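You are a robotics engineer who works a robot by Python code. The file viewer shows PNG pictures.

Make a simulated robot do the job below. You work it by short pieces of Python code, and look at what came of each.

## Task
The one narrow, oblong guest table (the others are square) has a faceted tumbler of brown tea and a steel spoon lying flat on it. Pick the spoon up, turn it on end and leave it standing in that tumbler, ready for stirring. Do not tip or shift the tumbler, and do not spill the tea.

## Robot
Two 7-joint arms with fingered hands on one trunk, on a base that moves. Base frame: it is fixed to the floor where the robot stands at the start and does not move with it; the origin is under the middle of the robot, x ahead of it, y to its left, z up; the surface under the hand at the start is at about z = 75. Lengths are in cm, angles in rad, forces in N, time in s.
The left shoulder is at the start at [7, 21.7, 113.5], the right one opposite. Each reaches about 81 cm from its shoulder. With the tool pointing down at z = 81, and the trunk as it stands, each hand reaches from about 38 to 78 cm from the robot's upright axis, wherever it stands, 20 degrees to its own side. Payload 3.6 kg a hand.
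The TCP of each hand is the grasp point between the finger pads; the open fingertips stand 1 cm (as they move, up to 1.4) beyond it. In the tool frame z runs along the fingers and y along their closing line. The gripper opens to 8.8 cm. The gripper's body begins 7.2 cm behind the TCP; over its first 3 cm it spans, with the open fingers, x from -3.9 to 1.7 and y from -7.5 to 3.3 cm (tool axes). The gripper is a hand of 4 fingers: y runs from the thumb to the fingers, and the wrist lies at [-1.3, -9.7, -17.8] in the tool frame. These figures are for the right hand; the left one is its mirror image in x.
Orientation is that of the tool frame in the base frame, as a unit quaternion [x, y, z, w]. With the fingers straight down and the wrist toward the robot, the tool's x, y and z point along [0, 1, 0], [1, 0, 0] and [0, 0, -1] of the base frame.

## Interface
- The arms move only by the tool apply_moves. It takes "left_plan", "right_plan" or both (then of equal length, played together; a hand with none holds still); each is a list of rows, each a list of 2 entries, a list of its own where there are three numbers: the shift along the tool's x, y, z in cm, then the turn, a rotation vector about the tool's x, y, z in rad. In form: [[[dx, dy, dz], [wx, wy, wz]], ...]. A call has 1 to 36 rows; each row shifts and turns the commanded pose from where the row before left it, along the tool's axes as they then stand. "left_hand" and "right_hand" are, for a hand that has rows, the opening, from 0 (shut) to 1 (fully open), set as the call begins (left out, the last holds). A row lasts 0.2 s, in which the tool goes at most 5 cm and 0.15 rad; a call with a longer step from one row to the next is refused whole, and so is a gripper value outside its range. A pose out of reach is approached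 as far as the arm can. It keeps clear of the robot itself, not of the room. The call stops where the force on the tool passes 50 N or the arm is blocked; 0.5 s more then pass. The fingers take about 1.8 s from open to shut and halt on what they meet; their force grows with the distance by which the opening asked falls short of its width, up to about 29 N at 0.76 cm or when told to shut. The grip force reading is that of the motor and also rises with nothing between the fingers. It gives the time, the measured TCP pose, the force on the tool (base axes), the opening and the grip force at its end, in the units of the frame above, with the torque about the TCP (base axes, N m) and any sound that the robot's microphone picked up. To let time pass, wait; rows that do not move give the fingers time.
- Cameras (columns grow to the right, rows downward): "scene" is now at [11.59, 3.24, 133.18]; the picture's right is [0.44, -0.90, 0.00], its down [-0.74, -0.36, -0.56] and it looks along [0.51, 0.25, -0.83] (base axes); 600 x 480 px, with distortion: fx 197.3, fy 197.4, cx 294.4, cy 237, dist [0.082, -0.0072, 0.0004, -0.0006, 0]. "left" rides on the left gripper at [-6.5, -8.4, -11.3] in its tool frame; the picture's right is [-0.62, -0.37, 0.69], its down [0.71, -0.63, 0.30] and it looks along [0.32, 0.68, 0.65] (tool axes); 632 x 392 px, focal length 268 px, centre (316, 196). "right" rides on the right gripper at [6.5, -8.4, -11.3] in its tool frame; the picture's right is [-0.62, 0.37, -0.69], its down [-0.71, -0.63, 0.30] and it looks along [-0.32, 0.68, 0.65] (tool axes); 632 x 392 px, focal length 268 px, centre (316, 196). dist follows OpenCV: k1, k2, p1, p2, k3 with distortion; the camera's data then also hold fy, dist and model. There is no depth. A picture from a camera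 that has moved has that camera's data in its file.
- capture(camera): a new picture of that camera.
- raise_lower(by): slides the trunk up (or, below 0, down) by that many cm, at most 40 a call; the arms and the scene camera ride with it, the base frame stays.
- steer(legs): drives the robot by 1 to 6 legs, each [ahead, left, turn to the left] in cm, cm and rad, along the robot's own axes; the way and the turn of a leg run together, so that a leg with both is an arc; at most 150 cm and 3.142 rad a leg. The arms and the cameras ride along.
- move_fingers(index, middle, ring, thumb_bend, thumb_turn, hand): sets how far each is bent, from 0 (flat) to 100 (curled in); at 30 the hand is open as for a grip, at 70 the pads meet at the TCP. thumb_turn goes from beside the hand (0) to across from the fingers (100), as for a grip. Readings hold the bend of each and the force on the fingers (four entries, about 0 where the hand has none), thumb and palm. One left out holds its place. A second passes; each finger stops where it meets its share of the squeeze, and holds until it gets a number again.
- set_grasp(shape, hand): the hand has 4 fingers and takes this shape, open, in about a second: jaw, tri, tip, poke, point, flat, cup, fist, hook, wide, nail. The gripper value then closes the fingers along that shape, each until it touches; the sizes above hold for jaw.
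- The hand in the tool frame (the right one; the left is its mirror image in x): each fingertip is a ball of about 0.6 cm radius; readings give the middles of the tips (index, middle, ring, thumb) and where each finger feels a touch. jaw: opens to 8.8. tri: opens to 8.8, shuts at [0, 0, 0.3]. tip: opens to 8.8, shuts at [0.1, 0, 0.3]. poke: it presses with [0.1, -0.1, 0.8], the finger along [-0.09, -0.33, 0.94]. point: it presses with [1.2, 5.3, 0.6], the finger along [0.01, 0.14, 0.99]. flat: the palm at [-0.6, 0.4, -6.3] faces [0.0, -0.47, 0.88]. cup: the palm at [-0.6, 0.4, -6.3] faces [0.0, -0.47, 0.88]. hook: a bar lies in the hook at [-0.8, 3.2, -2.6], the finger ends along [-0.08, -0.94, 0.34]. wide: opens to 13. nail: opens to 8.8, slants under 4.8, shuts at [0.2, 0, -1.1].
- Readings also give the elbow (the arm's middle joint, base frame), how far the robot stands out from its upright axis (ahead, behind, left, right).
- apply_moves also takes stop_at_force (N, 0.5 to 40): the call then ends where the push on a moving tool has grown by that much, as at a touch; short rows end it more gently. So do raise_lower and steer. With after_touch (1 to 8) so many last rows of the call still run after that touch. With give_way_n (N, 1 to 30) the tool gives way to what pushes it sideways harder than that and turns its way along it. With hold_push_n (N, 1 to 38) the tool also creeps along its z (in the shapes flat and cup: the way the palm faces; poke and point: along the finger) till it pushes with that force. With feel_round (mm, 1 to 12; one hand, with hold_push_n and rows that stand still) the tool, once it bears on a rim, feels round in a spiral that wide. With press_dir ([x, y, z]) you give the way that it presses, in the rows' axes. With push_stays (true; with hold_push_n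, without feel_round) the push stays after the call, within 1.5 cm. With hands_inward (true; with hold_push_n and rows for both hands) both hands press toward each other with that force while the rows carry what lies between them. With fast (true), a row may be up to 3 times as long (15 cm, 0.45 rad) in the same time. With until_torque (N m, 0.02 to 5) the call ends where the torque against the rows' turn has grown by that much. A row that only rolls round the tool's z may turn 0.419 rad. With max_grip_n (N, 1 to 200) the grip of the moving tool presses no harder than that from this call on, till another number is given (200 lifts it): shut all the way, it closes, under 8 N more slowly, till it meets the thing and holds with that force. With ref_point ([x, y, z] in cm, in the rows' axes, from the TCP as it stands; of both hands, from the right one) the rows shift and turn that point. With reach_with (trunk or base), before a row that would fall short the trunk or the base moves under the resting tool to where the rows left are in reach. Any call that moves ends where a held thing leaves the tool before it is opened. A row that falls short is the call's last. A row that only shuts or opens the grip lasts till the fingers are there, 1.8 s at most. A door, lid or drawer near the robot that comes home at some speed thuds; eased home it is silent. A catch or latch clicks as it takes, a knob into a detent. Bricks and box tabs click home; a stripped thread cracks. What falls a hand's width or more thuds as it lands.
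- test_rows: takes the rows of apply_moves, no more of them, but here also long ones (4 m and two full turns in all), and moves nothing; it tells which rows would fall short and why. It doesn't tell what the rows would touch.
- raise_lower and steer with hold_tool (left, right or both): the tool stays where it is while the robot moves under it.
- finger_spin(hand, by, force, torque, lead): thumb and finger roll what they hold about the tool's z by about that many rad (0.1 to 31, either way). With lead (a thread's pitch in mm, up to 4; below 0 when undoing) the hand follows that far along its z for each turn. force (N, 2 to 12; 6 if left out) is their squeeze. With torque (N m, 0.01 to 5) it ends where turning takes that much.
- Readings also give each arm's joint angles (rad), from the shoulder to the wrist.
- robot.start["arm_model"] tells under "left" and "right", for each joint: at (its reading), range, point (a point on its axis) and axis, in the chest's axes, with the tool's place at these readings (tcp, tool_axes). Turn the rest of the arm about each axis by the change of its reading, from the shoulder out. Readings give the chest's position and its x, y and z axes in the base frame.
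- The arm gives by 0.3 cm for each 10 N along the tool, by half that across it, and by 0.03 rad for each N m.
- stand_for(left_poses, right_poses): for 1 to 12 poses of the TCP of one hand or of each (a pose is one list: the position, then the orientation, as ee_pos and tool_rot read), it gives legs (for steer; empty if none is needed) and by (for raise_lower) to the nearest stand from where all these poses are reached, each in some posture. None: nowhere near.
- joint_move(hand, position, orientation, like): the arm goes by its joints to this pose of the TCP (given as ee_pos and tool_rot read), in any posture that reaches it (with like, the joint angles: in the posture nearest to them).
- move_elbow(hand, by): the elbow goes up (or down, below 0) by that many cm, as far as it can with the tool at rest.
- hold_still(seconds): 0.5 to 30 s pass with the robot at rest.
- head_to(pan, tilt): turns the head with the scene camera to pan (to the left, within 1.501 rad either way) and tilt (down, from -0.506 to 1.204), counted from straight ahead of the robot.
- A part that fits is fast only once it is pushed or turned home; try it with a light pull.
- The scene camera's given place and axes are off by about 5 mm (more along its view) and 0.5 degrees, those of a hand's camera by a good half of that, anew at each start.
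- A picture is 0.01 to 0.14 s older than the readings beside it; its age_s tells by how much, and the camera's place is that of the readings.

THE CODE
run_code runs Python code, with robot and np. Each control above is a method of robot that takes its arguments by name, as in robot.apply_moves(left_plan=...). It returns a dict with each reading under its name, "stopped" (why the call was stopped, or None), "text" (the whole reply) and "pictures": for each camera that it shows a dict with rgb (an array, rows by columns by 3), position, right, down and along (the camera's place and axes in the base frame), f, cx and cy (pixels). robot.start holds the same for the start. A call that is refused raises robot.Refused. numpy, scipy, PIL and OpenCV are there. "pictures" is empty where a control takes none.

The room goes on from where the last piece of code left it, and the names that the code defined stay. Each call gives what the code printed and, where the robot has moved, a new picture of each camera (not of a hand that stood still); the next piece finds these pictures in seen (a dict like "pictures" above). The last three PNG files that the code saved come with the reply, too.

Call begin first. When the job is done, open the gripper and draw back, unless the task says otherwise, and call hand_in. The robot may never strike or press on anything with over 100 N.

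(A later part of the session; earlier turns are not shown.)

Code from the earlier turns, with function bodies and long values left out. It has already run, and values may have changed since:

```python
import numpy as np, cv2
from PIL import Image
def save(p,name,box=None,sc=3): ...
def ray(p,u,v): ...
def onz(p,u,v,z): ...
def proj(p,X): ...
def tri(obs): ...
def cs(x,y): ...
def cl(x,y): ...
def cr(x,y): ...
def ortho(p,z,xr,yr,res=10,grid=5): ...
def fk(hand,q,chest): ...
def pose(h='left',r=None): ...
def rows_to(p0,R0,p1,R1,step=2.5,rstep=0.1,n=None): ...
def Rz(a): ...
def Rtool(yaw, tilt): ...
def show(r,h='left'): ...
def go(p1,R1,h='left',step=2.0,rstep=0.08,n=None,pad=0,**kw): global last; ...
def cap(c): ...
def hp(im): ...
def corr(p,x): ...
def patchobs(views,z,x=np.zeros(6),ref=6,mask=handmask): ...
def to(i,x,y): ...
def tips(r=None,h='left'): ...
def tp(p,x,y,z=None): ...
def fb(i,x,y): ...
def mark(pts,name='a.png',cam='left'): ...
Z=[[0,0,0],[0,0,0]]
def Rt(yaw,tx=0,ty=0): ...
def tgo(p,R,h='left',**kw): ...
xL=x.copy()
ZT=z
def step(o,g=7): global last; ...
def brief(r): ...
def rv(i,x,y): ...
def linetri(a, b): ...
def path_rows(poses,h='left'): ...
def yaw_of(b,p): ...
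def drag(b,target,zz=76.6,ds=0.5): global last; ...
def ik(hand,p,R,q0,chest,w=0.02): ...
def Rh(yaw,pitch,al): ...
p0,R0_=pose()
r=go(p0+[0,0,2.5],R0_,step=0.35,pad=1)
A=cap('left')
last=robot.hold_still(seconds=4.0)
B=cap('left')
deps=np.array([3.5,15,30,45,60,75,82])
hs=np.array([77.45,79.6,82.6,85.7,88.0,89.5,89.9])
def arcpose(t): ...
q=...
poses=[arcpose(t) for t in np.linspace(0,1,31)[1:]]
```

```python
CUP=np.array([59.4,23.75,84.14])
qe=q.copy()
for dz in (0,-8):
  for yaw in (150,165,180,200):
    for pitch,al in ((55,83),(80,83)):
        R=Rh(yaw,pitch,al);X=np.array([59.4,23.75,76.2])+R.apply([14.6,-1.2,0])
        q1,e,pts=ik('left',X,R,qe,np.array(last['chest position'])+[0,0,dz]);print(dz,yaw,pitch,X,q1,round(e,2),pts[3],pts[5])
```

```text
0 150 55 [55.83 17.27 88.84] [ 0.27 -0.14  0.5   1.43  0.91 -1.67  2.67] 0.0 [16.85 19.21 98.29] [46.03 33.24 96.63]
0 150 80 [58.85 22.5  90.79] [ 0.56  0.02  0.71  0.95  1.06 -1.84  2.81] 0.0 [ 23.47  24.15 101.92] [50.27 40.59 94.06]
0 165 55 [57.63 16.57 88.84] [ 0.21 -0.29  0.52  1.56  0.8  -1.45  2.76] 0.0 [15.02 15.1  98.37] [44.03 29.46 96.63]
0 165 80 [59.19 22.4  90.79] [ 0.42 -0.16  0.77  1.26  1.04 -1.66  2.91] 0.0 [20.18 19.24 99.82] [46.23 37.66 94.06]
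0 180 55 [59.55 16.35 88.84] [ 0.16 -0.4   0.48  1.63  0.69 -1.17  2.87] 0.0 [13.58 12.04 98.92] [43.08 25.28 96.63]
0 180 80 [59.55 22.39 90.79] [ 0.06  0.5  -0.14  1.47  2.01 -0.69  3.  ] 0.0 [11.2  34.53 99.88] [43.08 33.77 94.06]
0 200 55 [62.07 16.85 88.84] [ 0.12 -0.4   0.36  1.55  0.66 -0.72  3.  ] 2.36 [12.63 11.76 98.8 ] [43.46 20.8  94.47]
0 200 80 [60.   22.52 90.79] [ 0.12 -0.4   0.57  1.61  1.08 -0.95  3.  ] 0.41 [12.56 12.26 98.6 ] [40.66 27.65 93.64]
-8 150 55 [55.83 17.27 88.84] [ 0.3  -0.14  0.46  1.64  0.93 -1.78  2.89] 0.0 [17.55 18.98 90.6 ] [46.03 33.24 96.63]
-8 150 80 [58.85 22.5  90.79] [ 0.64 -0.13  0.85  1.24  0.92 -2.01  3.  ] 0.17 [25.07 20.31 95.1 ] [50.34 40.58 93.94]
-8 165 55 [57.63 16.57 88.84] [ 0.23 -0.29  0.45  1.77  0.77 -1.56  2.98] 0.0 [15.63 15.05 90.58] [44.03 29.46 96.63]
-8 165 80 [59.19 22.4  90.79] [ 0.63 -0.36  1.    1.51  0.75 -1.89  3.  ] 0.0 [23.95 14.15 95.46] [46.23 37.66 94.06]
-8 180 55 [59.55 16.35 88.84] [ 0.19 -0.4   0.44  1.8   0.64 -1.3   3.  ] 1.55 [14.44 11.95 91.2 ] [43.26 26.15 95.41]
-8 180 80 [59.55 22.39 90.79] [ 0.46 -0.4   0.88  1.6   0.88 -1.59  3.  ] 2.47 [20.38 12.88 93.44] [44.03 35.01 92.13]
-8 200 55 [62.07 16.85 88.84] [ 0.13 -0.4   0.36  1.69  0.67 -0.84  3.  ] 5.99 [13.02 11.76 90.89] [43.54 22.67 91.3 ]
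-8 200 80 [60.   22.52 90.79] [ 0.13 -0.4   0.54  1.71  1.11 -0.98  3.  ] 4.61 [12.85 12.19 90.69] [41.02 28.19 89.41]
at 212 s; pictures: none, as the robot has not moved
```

```python
def arcpose(t):
    dep=3.5+t*(80-3.5); yaw=101+(1-(1-t)**1.4)*(160-101); al=74+t*(83-74)
    tipxy=np.array([48.6,49.2])+t*np.array([2.0,-2.0])
    u=np.array([-np.sin(np.radians(yaw)),np.cos(np.radians(yaw))])
    xy=tipxy+14.65*np.cos(np.radians(dep))*u
    return np.array([xy[0],xy[1],np.interp(dep,deps,hs)]),Rh(yaw,dep-11.5+3*t,al)
poses=[arcpose(t) for t in np.linspace(0,1,13)[1:]]
Ru=Rh(160,75,83);Rl=Rh(160,55,83)
poses+=[([50,42,96],Ru),([52,34,102],Ru),([58.7,21.5,102],Ru),([58.7,21.5,96],Ru),([58.7,21.5,90.5],Ru),([57,16.8,88.8],Rl)]
print(robot.test_rows(left_plan=path_rows(poses))['text'].split('\n')[0])
poses=[arcpose(t) for t in np.linspace(0,0.5,21)[1:]]
last=robot.apply_moves(left_plan=path_rows(poses)+[Z],stop_at_force=5);brief(last);print(last['left_elbow'],last['left_joint angles'])
```

```text
every row is in reach
None 218.0 [42.34, 40.07, 85.16] w 0.03 [6.4, 6.7, 0.1, 0.1, 13.0, 0.1] [[-0.84, 0.23, 0.25], [0.65, 0.05, 0.31], None, [-0.12, -0.18, 0.25]] [-0.2, 0.0, 0.0] [-0.01, 0.0, 0.03]
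[10.34, 33.67, 99.7] [0.04, 0.384, 0.641, 1.307, 1.121, -1.876, 2.066]
at 218 s; pictures: scene, left
```

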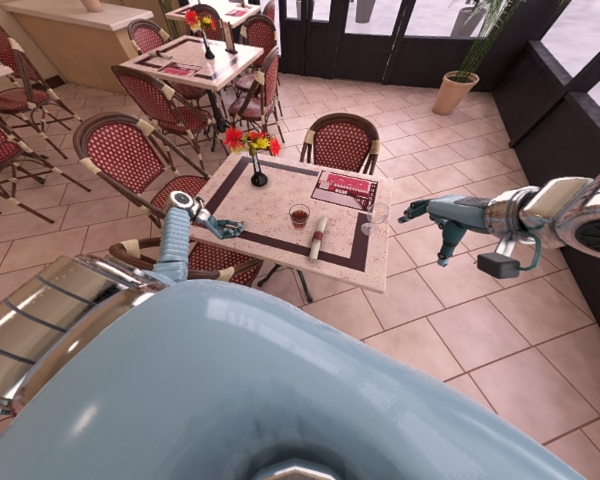

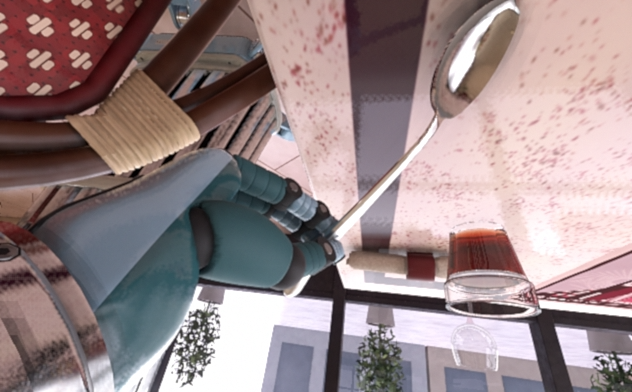

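```python
poses=[arcpose(t) for t in np.linspace(0.5,1,19)[1:]]
last=robot.apply_moves(left_plan=path_rows(poses)+[Z],stop_at_force=5);brief(last);print(last['left_elbow'],last['left_joint angles'])
p0,R0_=pose()
r=go(p0+[0,0,2],Ru,step=0.35,rstep=0.02,pad=1);brief(r)
A=cap('left')
last=robot.hold_still(seconds=4.0);brief(last)
B=cap('left')
Image.fromarray(np.hstack([cv2.resize(p['rgb'][0:310,270:600],None,fx=3,fy=3,interpolation=cv2.INTER_CUBIC) for p in (A,B)])).save('a.png')
save(cap('scene'),'b.png',(160,160,360,300),5)
```

```text
None 222.6 [49.61, 44.88, 89.61] w 0.03 [7.1, 6.7, 0.1, 0.0, 13.8, 0.0] [[-0.81, 0.15, 0.33], [0.51, 0.1, 0.34], None, [-0.21, -0.23, 0.12]] [0.0, 0.1, 0.5] [-0.03, 0.03, 0.02]
[16.98, 37.49, 103.79] [0.347, 0.545, 0.613, 0.761, 1.482, -1.847, 2.63]
None 224.1 [49.68, 44.82, 91.66] w 0.03 [6.9, 6.4, 0.0, 0.0, 13.2, 0.0] [[-0.81, 0.21, 0.35], [0.62, 0.16, 0.29], None, [-0.06, -0.12, 0.24]] [0.4, -0.6, 0.1] [0.02, -0.04, 0.02]
None 228.1 [49.71, 44.84, 91.63] w 0.03 [7.2, 6.7, 0.0, 0.1, 13.9, 0.0] [[-0.8, 0.22, 0.28], [0.6, 0.08, 0.28], None, [-0.08, -0.05, 0.26]] [-0.1, -0.5, 0.4] [-0.01, -0.01, -0.01]
at 228 s; pictures: scene, left, a.png, b.png
```

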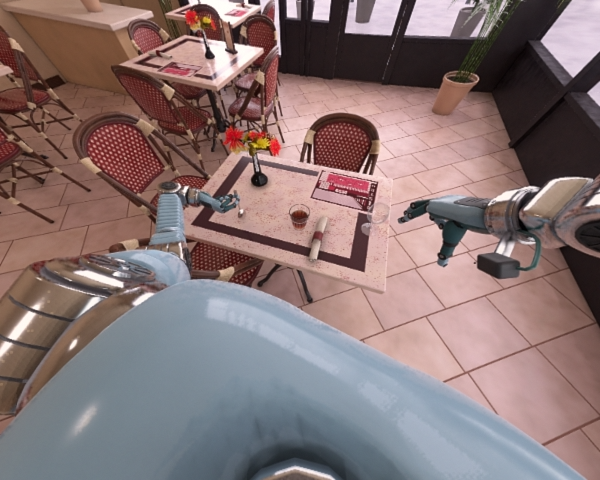

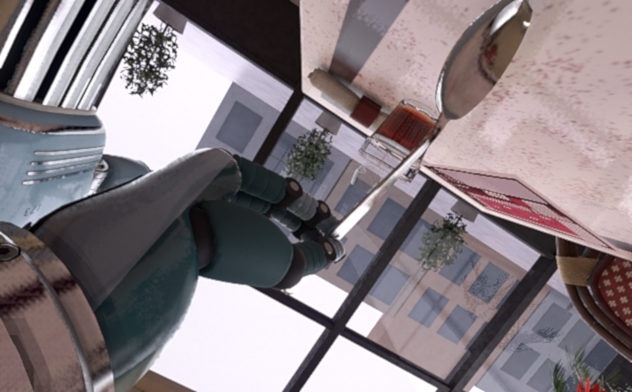

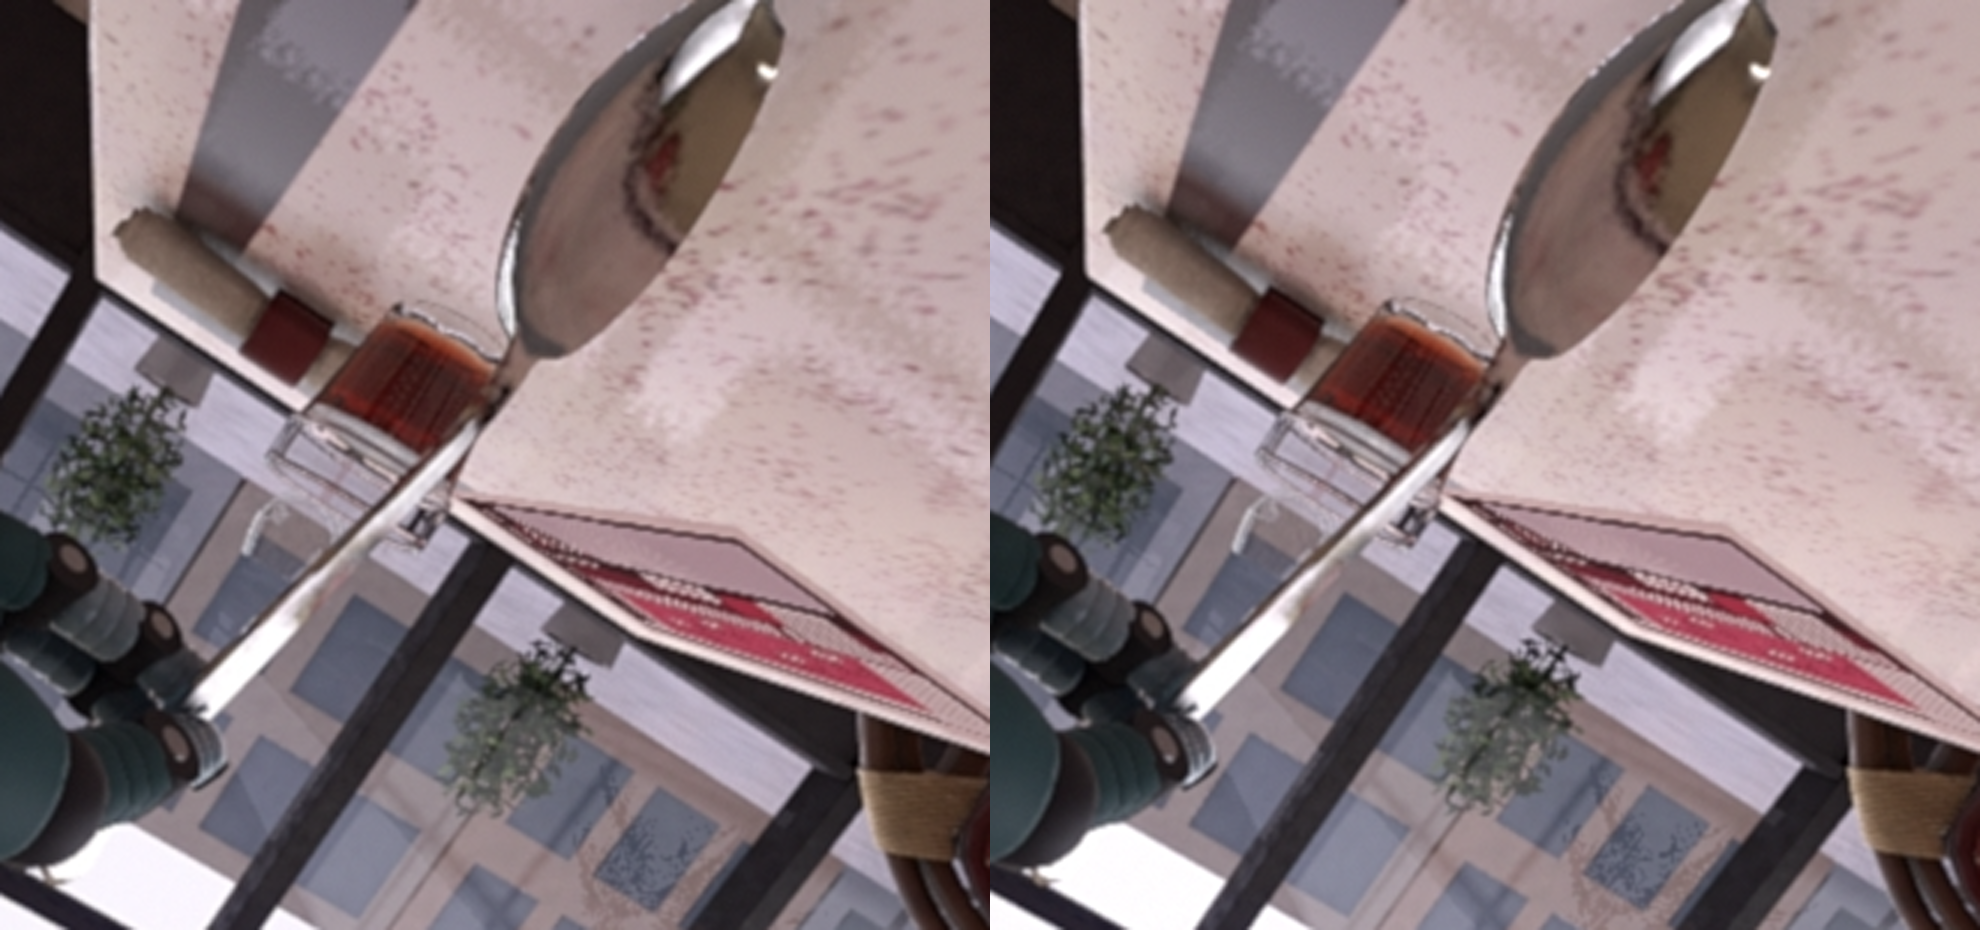

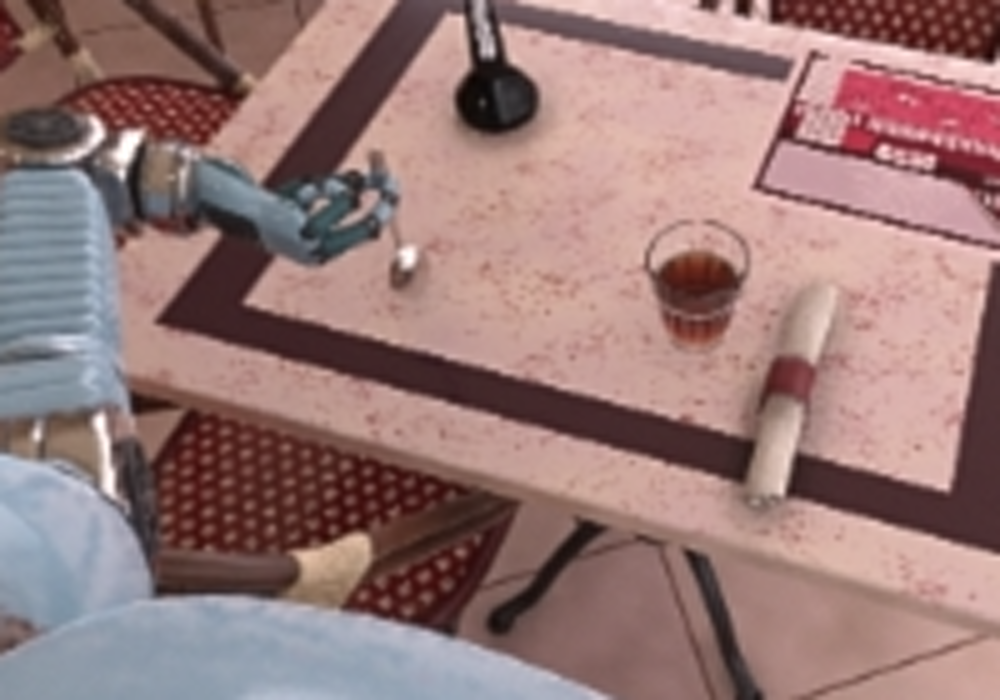

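```python
r=tgo([49,-5,97],Rt(45),'right',step=2.5,rstep=0.12,pad=1);print(last['right_ee_pos'],last['right_elbow'])
r=tgo([50.5,42,101.5],Ru,step=1.0,pad=0);brief(last)
r=tgo([56,29,101.5],Ru,step=1.0,pad=3);brief(last);print(last['left_elbow'],last['left_joint angles'])
robot.hold_still(seconds=0.5)
La=corr(cap('left'),xL);Ra=cap('right');Sa=cap('scene')
save(La,'a.png',(330,0,632,250),4);save(Ra,'b.png',(150,0,400,220),5);save(Sa,'c.png',(220,130,340,250),8)
```

```text
[48.72, -4.95, 96.94] [27.08, -40.62, 120.79]
None 233.0 [50.45, 42.0, 101.38] w 0.03 [6.9, 6.8, 0.0, 0.1, 13.7, 0.1] [[-0.85, 0.23, 0.27], [0.64, 0.1, 0.3], None, [-0.1, -0.19, 0.23]] [0.3, -0.4, -0.2] [0.0, 0.03, 0.02]
None 236.6 [56.03, 28.96, 101.45] w 0.03 [7.4, 6.2, 0.0, 0.1, 13.5, 0.0] [[-0.85, 0.03, 0.21], [0.67, 0.16, 0.33], None, [-0.04, -0.2, 0.26]] [-0.1, -0.1, -0.5] [0.0, -0.04, -0.01]
[12.08, 43.95, 108.56] [0.131, 0.963, -0.171, 1.517, 2.351, -1.047, 3.011]
at 237 s; pictures: scene, right, left, a.png, b.png, c.png
```

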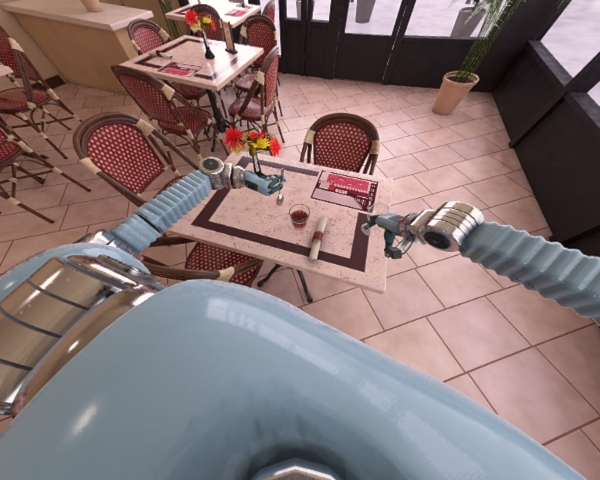

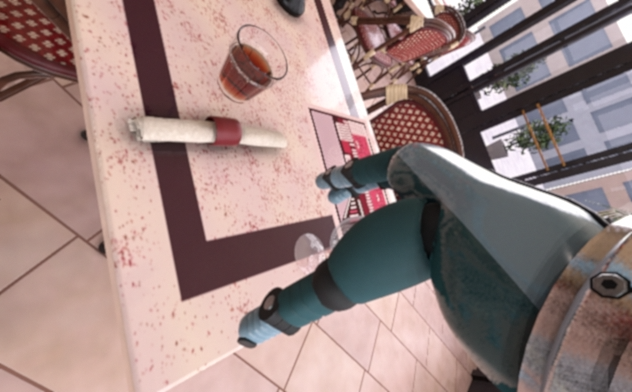

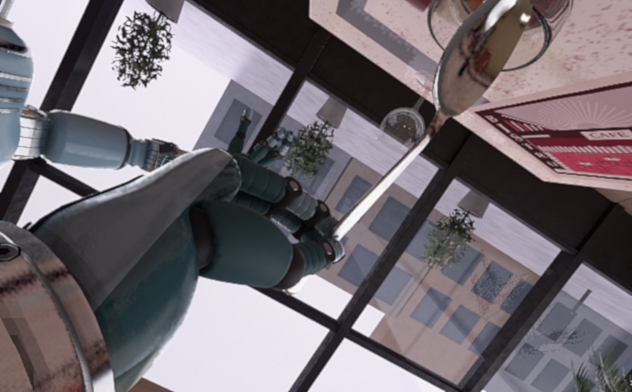

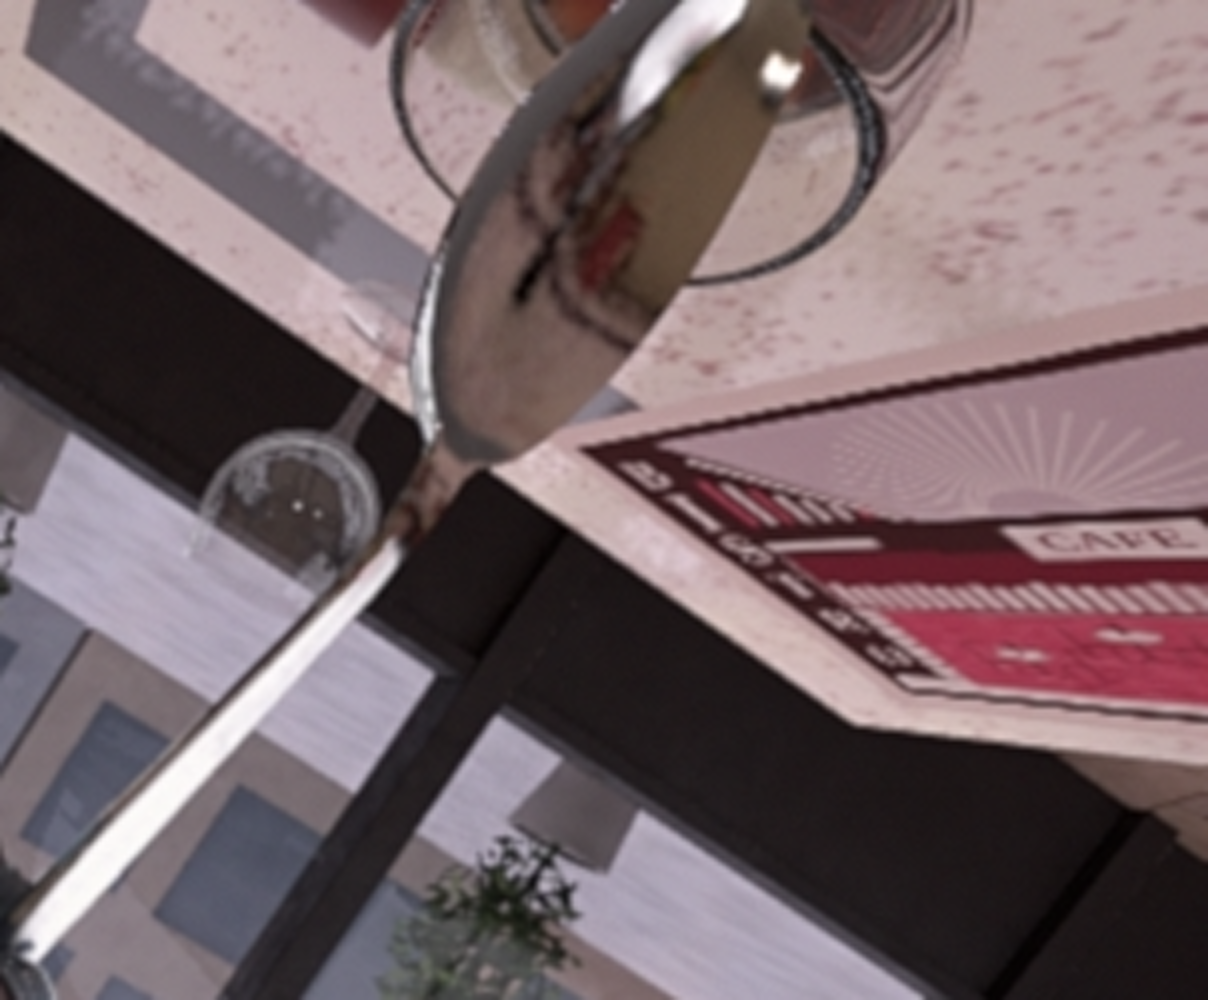

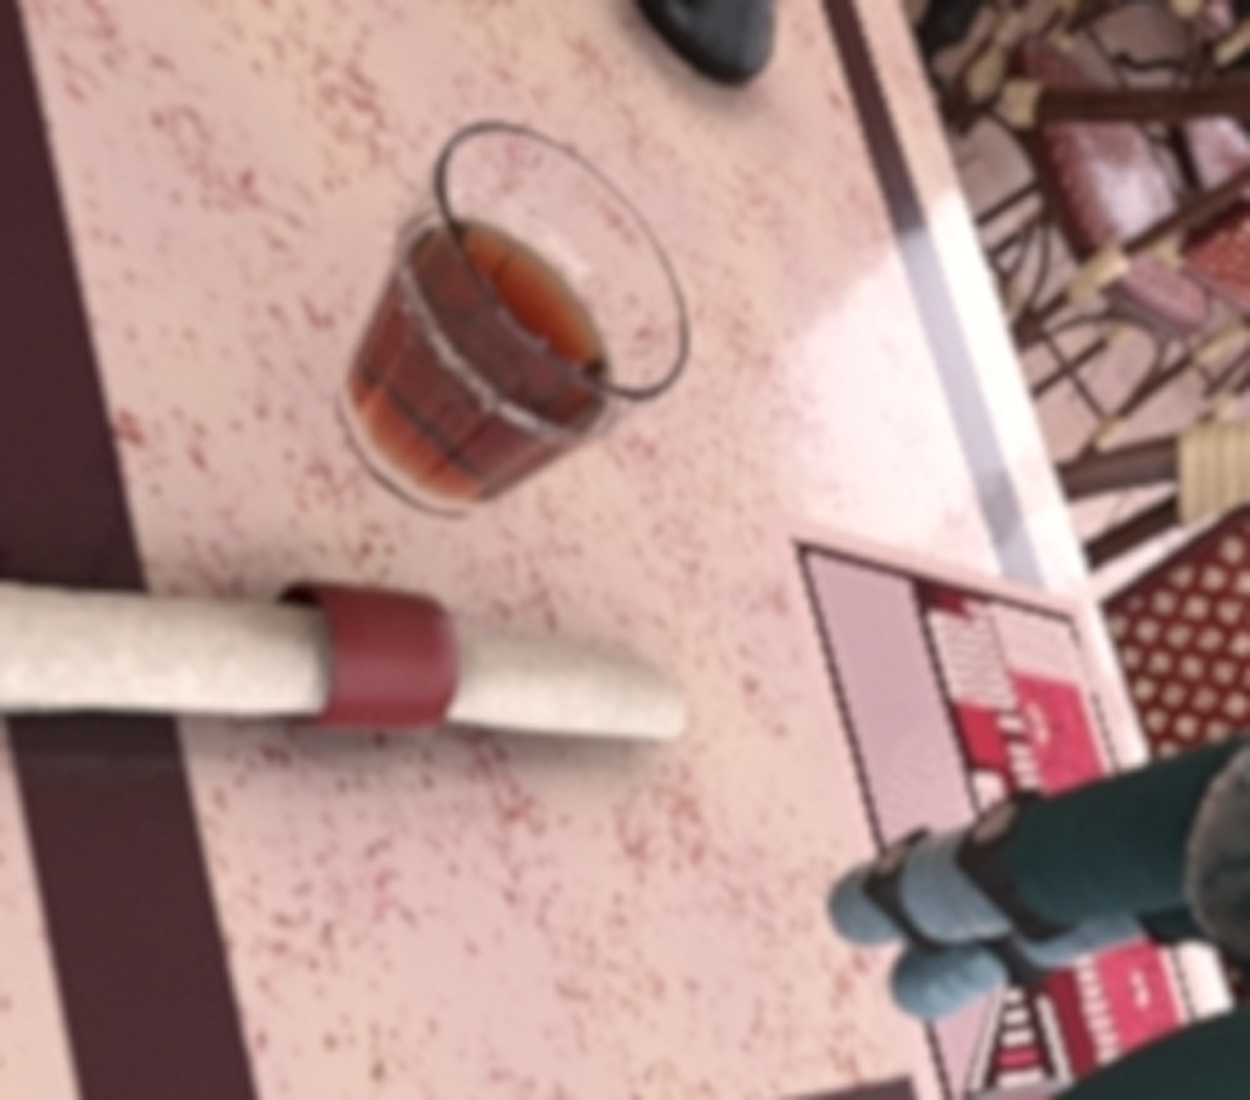

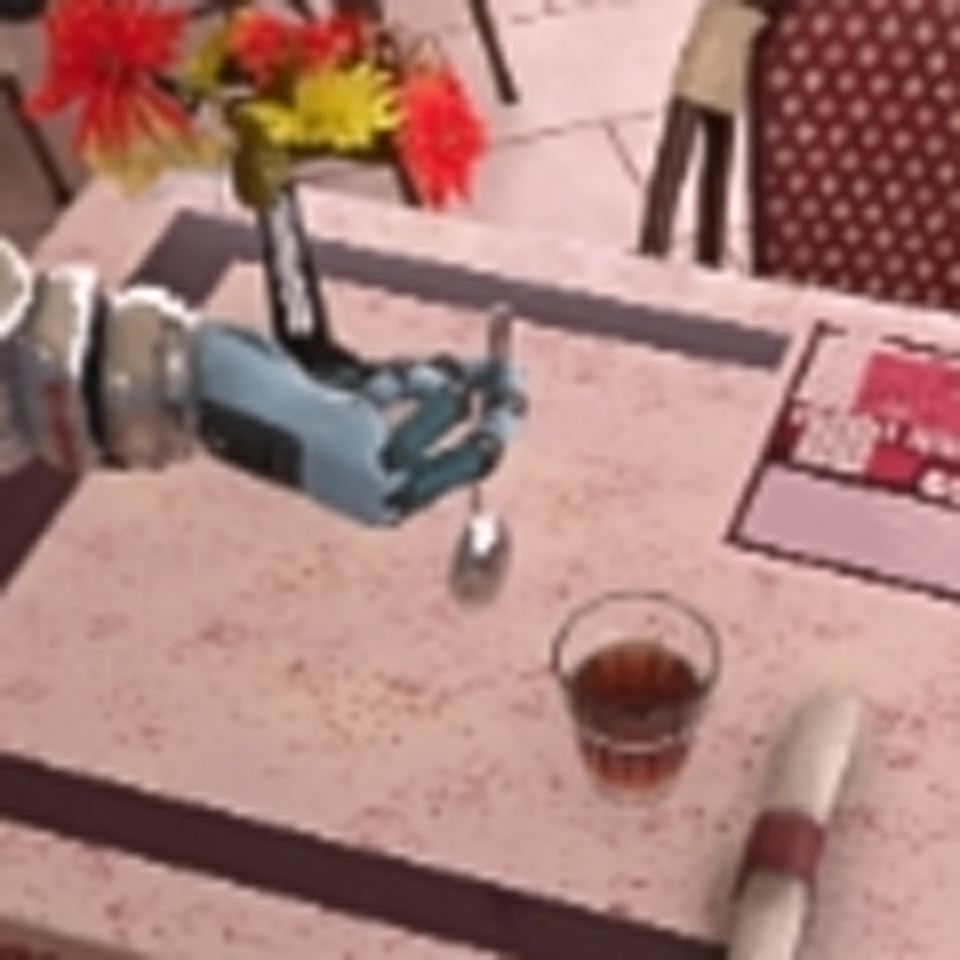

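```python
for p,R in (([53,-3,97],Rt(68)),([52,-4,97],Rt(60,0,-10)),([50,-5,97],Rt(45,-20,0))):
    r=tgo(p,R,'right',step=2,rstep=0.08,pad=1)
    if r is not None: break
print(last['right_ee_pos'],last['right_elbow'],last['right_joint angles']);brief(last)
robot.hold_still(seconds=0.5)
La=corr(cap('left'),xL);Ra=cap('right');Sa=cap('scene')
def overlay(p,pts,box,sc,circles=()):
    im=cv2.resize(p['rgb'][box[1]:box[3],box[0]:box[2]],None,fx=sc,fy=sc,interpolation=cv2.INTER_CUBIC)
    allp=[(P,4,(0,255,0)) for P in pts]
    for c,rad in circles:
        allp+=[(np.array(c)+rad*np.array([np.cos(a),np.sin(a),0]),2,(0,160,255)) for a in np.linspace(0,2*np.pi,24,endpoint=False)]
    for P,rr,col in allp:
        c=(proj(p,P)[0]-box[:2]+.5)*sc-.5;cv2.circle(im,tuple(int(a) for a in c),rr,col,-1)
    return im
Image.fromarray(overlay(Ra,[],(180,0,420,220),5,[(CUP,4.05)])).save('a.png')
Image.fromarray(overlay(La,[],(380,0,620,160),5,[(CUP,4.05)])).save('b.png')
```

```text
right hand would fall short: row 2, 3 (row 2: joint 7 at its end (1 is at the shoulder); short by 0.7 cm and 0.052 rad; another posture of the arm reaches the last pose; with reach_with the robot looks for a place from which the rows are in reach)
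right hand would fall short: row 3 (row 3: joint 7 at its end (1 is at the shoulder); short by 0.8 cm and 0.07 rad; another posture of the arm reaches the last pose; with reach_with the robot looks for a place from which the rows are in reach)
[49.98, -5.04, 96.81] [29.01, -38.12, 120.63] [1.417, 0.738, -1.73, 2.032, -2.473, 1.038, -2.473]
None 238.8 [56.03, 28.95, 101.44] w 0.03 [7.3, 4.6, 0.0, 0.0, 12.0, 0.0] [[-0.82, 0.18, 0.26], [0.85, 0.1, 0.32], None, [-0.07, -0.16, 0.2]] [1.2, 0.4, 0.2] [-0.01, 0.03, 0.01]
at 239 s; pictures: scene, right, a.png, b.png
```

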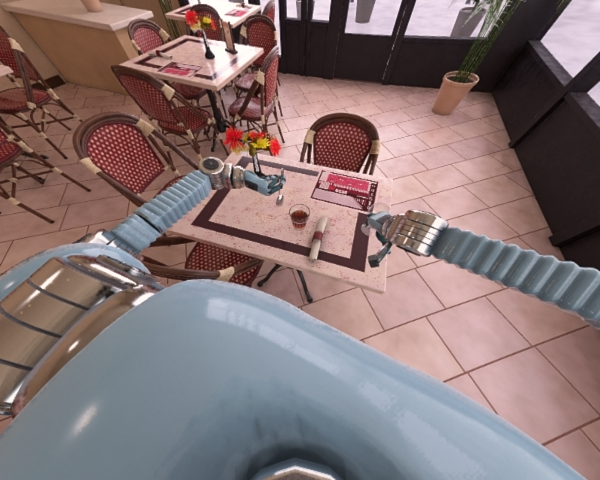

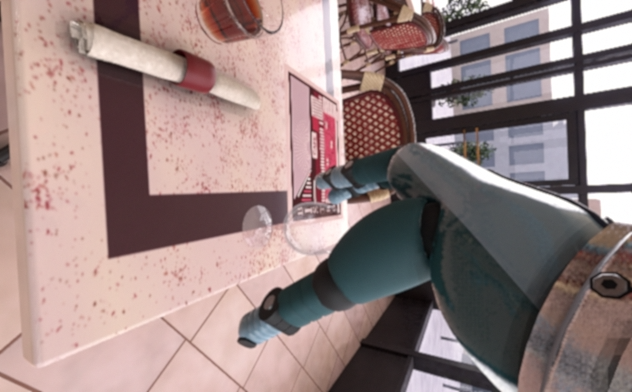

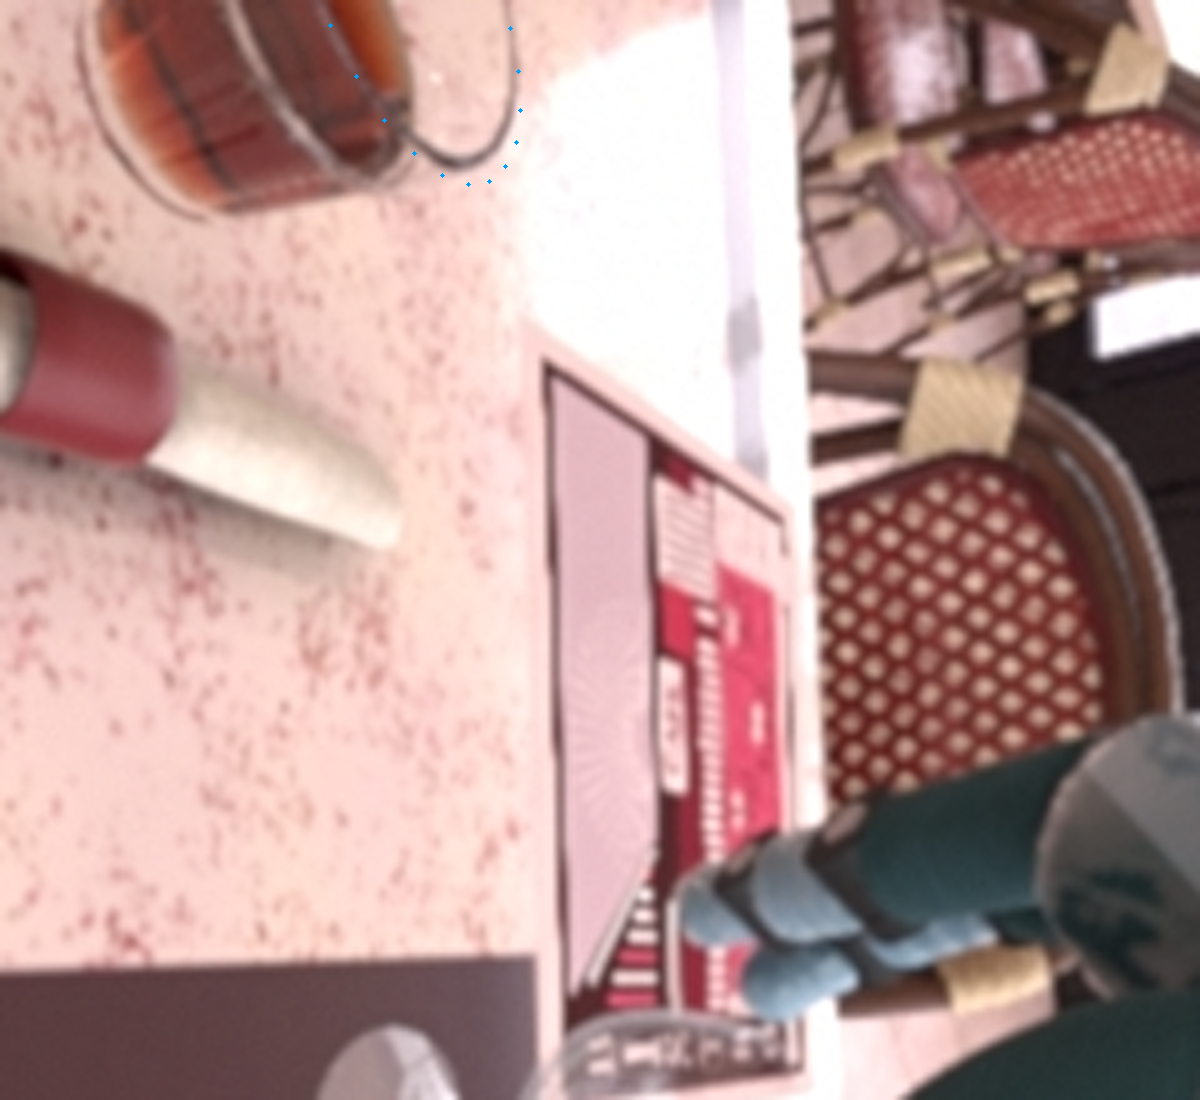

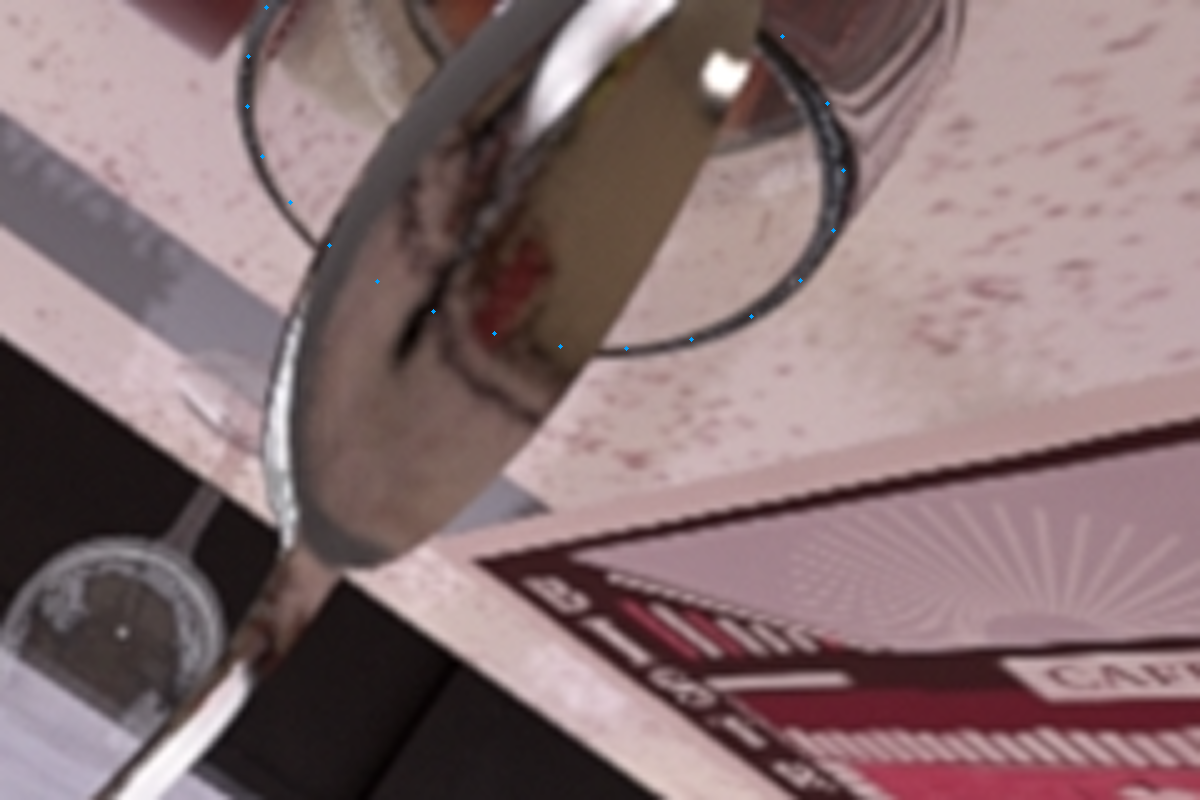

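```python
for p,R in (([49,-5,97],Rt(45,22,0)),([49,-5,97],Rt(38,25,0)),([44,-5,97],Rt(40,10,0))):
    r=tgo(p,R,'right',step=2,rstep=0.12,pad=2)
    if r is not None: break
print(last['right_ee_pos'],last['right_elbow'],last['right_joint angles']);brief(last)
La=corr(cap('left'),xL);Ra=cap('right');Sa=cap('scene')
c=proj(Ra,CUP)[0].astype(int);boxR=(max(0,c[0]-100),max(0,c[1]-130),c[0]+140,c[1]+80);print(boxR)
Image.fromarray(overlay(Ra,[],boxR,5,[(CUP,4.05)])).save('a.png')
```

```text
[49.08, -4.84, 97.18] [25.82, -40.75, 116.52] [1.145, 0.857, -1.379, 1.784, -1.58, 0.815, -3.014]
None 241.3 [56.04, 29.0, 101.42] w 0.03 [7.0, 6.3, 0.1, 0.1, 13.1, 0.1] [[-0.88, 0.16, 0.19], [0.6, 0.11, 0.3], None, [-0.1, -0.18, 0.25]] [-0.2, 0.7, -0.4] [0.0, 0.02, 0.02]
(np.int64(173), 0, np.int64(413), np.int64(183))
at 241 s; pictures: scene, right, a.png
```

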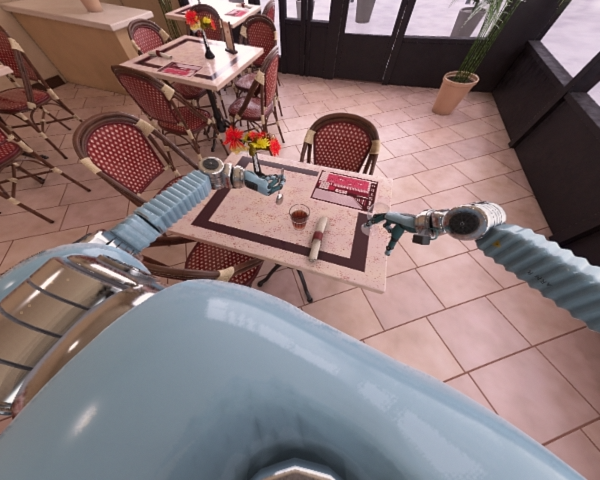

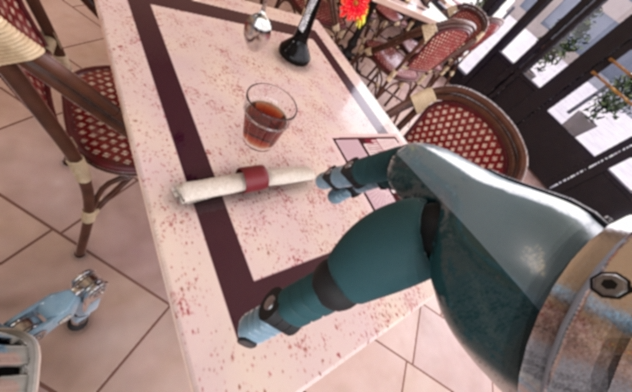

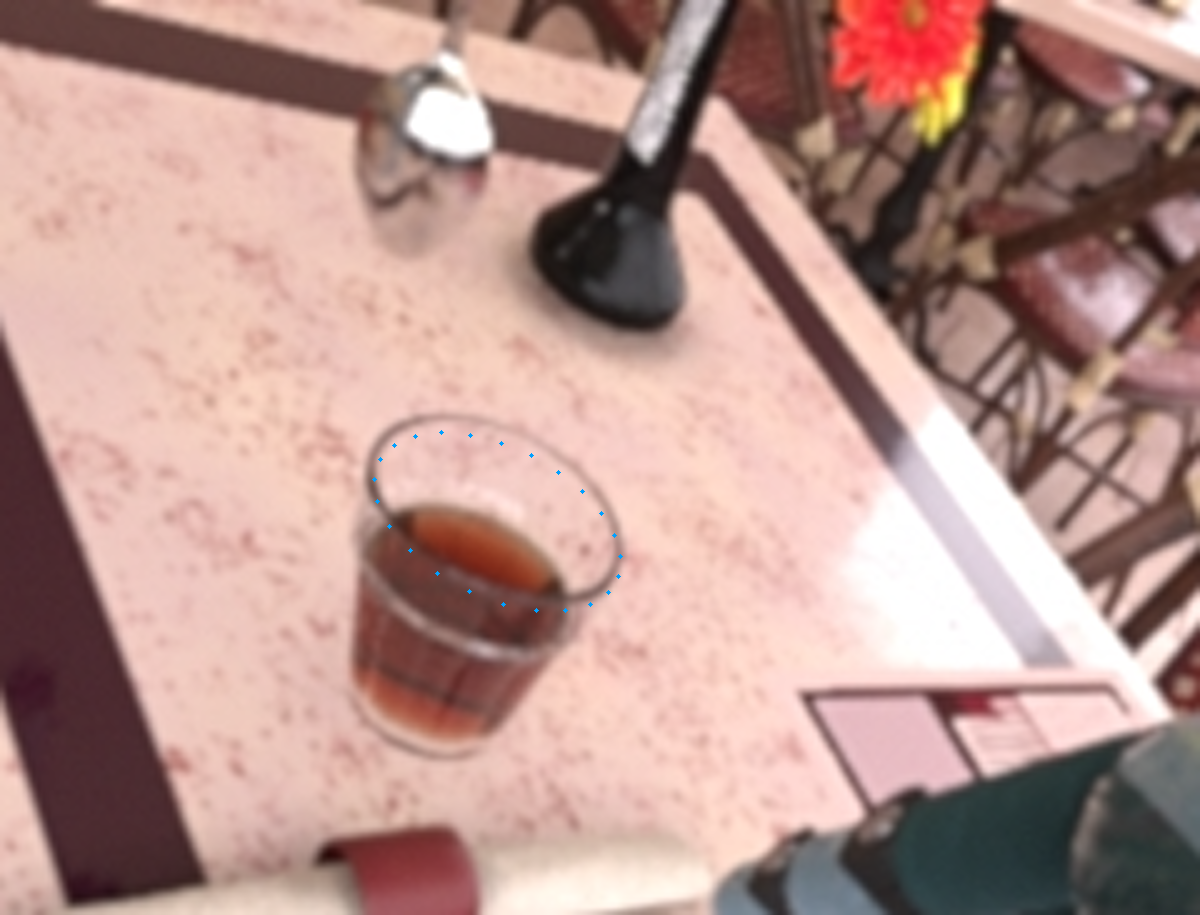

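```python
def fixR(p):
    q=dict(p);q['cx']=p['cx']-0.3;q['cy']=p['cy']-2.8;return q
Rf=fixR(Ra)
tipw,e1=tri([(La,526,2),(Rf,173+400/5-.4,250/5-.4)]);neckw,e2=tri([(La,443,113),(Rf,173+450/5-.4,57/5-.4)])
p,R=pose();tipT=R.inv().apply(tipw-p);neckT=R.inv().apply(neckw-p)
print(tipw,e1,tipT,np.linalg.norm(tipT-[0,0,.25]));print(neckw,e2,neckT,np.linalg.norm(tipw-neckw))
print('scene check',proj(Sa,tipw),proj(Sa,CUP))
ax=(p+R.apply([0,0,.25])-tipw);ax/=np.linalg.norm(ax);print('axis',ax,np.degrees(np.arccos(ax[2])))
for yaw,pitch,al in ((160,75,83),(155,70,86),(155,62,86),(155,55,86),(155,50,86)):
    Rr=Rh(yaw,pitch,al);a=Rr.apply(np.array([0,0,.25])-tipT);a/=np.linalg.norm(a)
    print(yaw,pitch,al,a,np.degrees(np.arccos(a[2])),np.degrees(np.arctan2(a[1],a[0])),'y',Rr.apply([0,1,0]))
```

```text
[56.89 31.18 87.39] [0.07 0.07] [-14.15   1.39   0.23] 14.217607758962634
[56.7  31.11 93.14] [0.23 0.23] [-8.57  0.04 -0.1 ] 5.752476973026496
scene check [[281.43 206.56]] [[301.28 214.15]]
axis [-0.04 -0.16  0.99] 9.622845067665258
160 75 83 [-0.04 -0.16  0.99] 9.490090824215368 -105.30414423209163 y [-0.44 -0.86 -0.26]
155 70 86 [-0.1  -0.23  0.97] 14.433976107814988 -113.06278144867856 y [-0.46 -0.82 -0.34]
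155 62 86 [-0.15 -0.35  0.92] 22.430999125162273 -113.734633688134 y [-0.44 -0.77 -0.47]
155 55 86 [-0.2  -0.45  0.87] 29.429676833233266 -114.01738869707584 y [-0.41 -0.71 -0.57]
155 50 86 [-0.23 -0.52  0.82] 34.42903865252039 -114.14605971615059 y [-0.39 -0.66 -0.64]
at 241 s; pictures: none, as the robot has not moved
```

```python
tipT=np.array([-14.2,1.4,0.2])
Rin=Rh(155,70,86);Rend=Rh(155,56,86)
C=np.array([59.6,24.2])
def tcp_for(tip,R): return np.array(tip)-R.apply(tipT)
poses=[(tcp_for([*C,87],Rin),Rin),(tcp_for([*C,83],Rin),Rin),(tcp_for([*C,79],Rin),Rin),(tcp_for([*C,75.8],Rin),Rin),(tcp_for([*C,75.8],Rend),Rend),(tcp_for([*C,75.8],Rend)-Rend.apply([0,0,7]),Rend)]
t=robot.test_rows(left_plan=path_rows(poses))['text'].split('\n')[0];print(t)
if 'every row' in t:
    r=go(tcp_for([*C,86.5],Rin),Rin,step=0.6,rstep=0.02,pad=3,stop_at_force=4);brief(r);print(last['left_elbow'],last['left_joint angles'])
def look():
    global La,Ra
    La=corr(cap('left'),xL);Ra=fixR(cap('right'));p,R=pose();pts=[p+R.apply(tipT),p+R.apply(neckT)];print('tip',pts[0])
    circ=[(CUP,4.05),([59.4,23.75,ZT],2.6)]
    Image.fromarray(overlay(Ra,pts,(210,0,350,170),6,circ)).save('a.png')
    Image.fromarray(overlay(La,pts,(300,0,632,280),4,circ)).save('b.png')
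look()
```

```text
every row is in reach
None 245.4 [58.04, 21.14, 100.48] w 0.03 [7.3, 6.1, 0.1, 0.0, 13.2, 0.0] [[-0.77, 0.08, 0.2], [0.63, 0.07, 0.35], None, [-0.13, -0.2, 0.2]] [-0.5, 0.2, -0.9] [-0.01, 0.01, 0.02]
[15.02, 43.54, 108.37] [0.321, 0.922, -0.44, 1.566, 2.265, -0.88, 3.019]
tip [59.53 24.29 86.64]
at 245 s; pictures: scene, left, a.png, b.png
```

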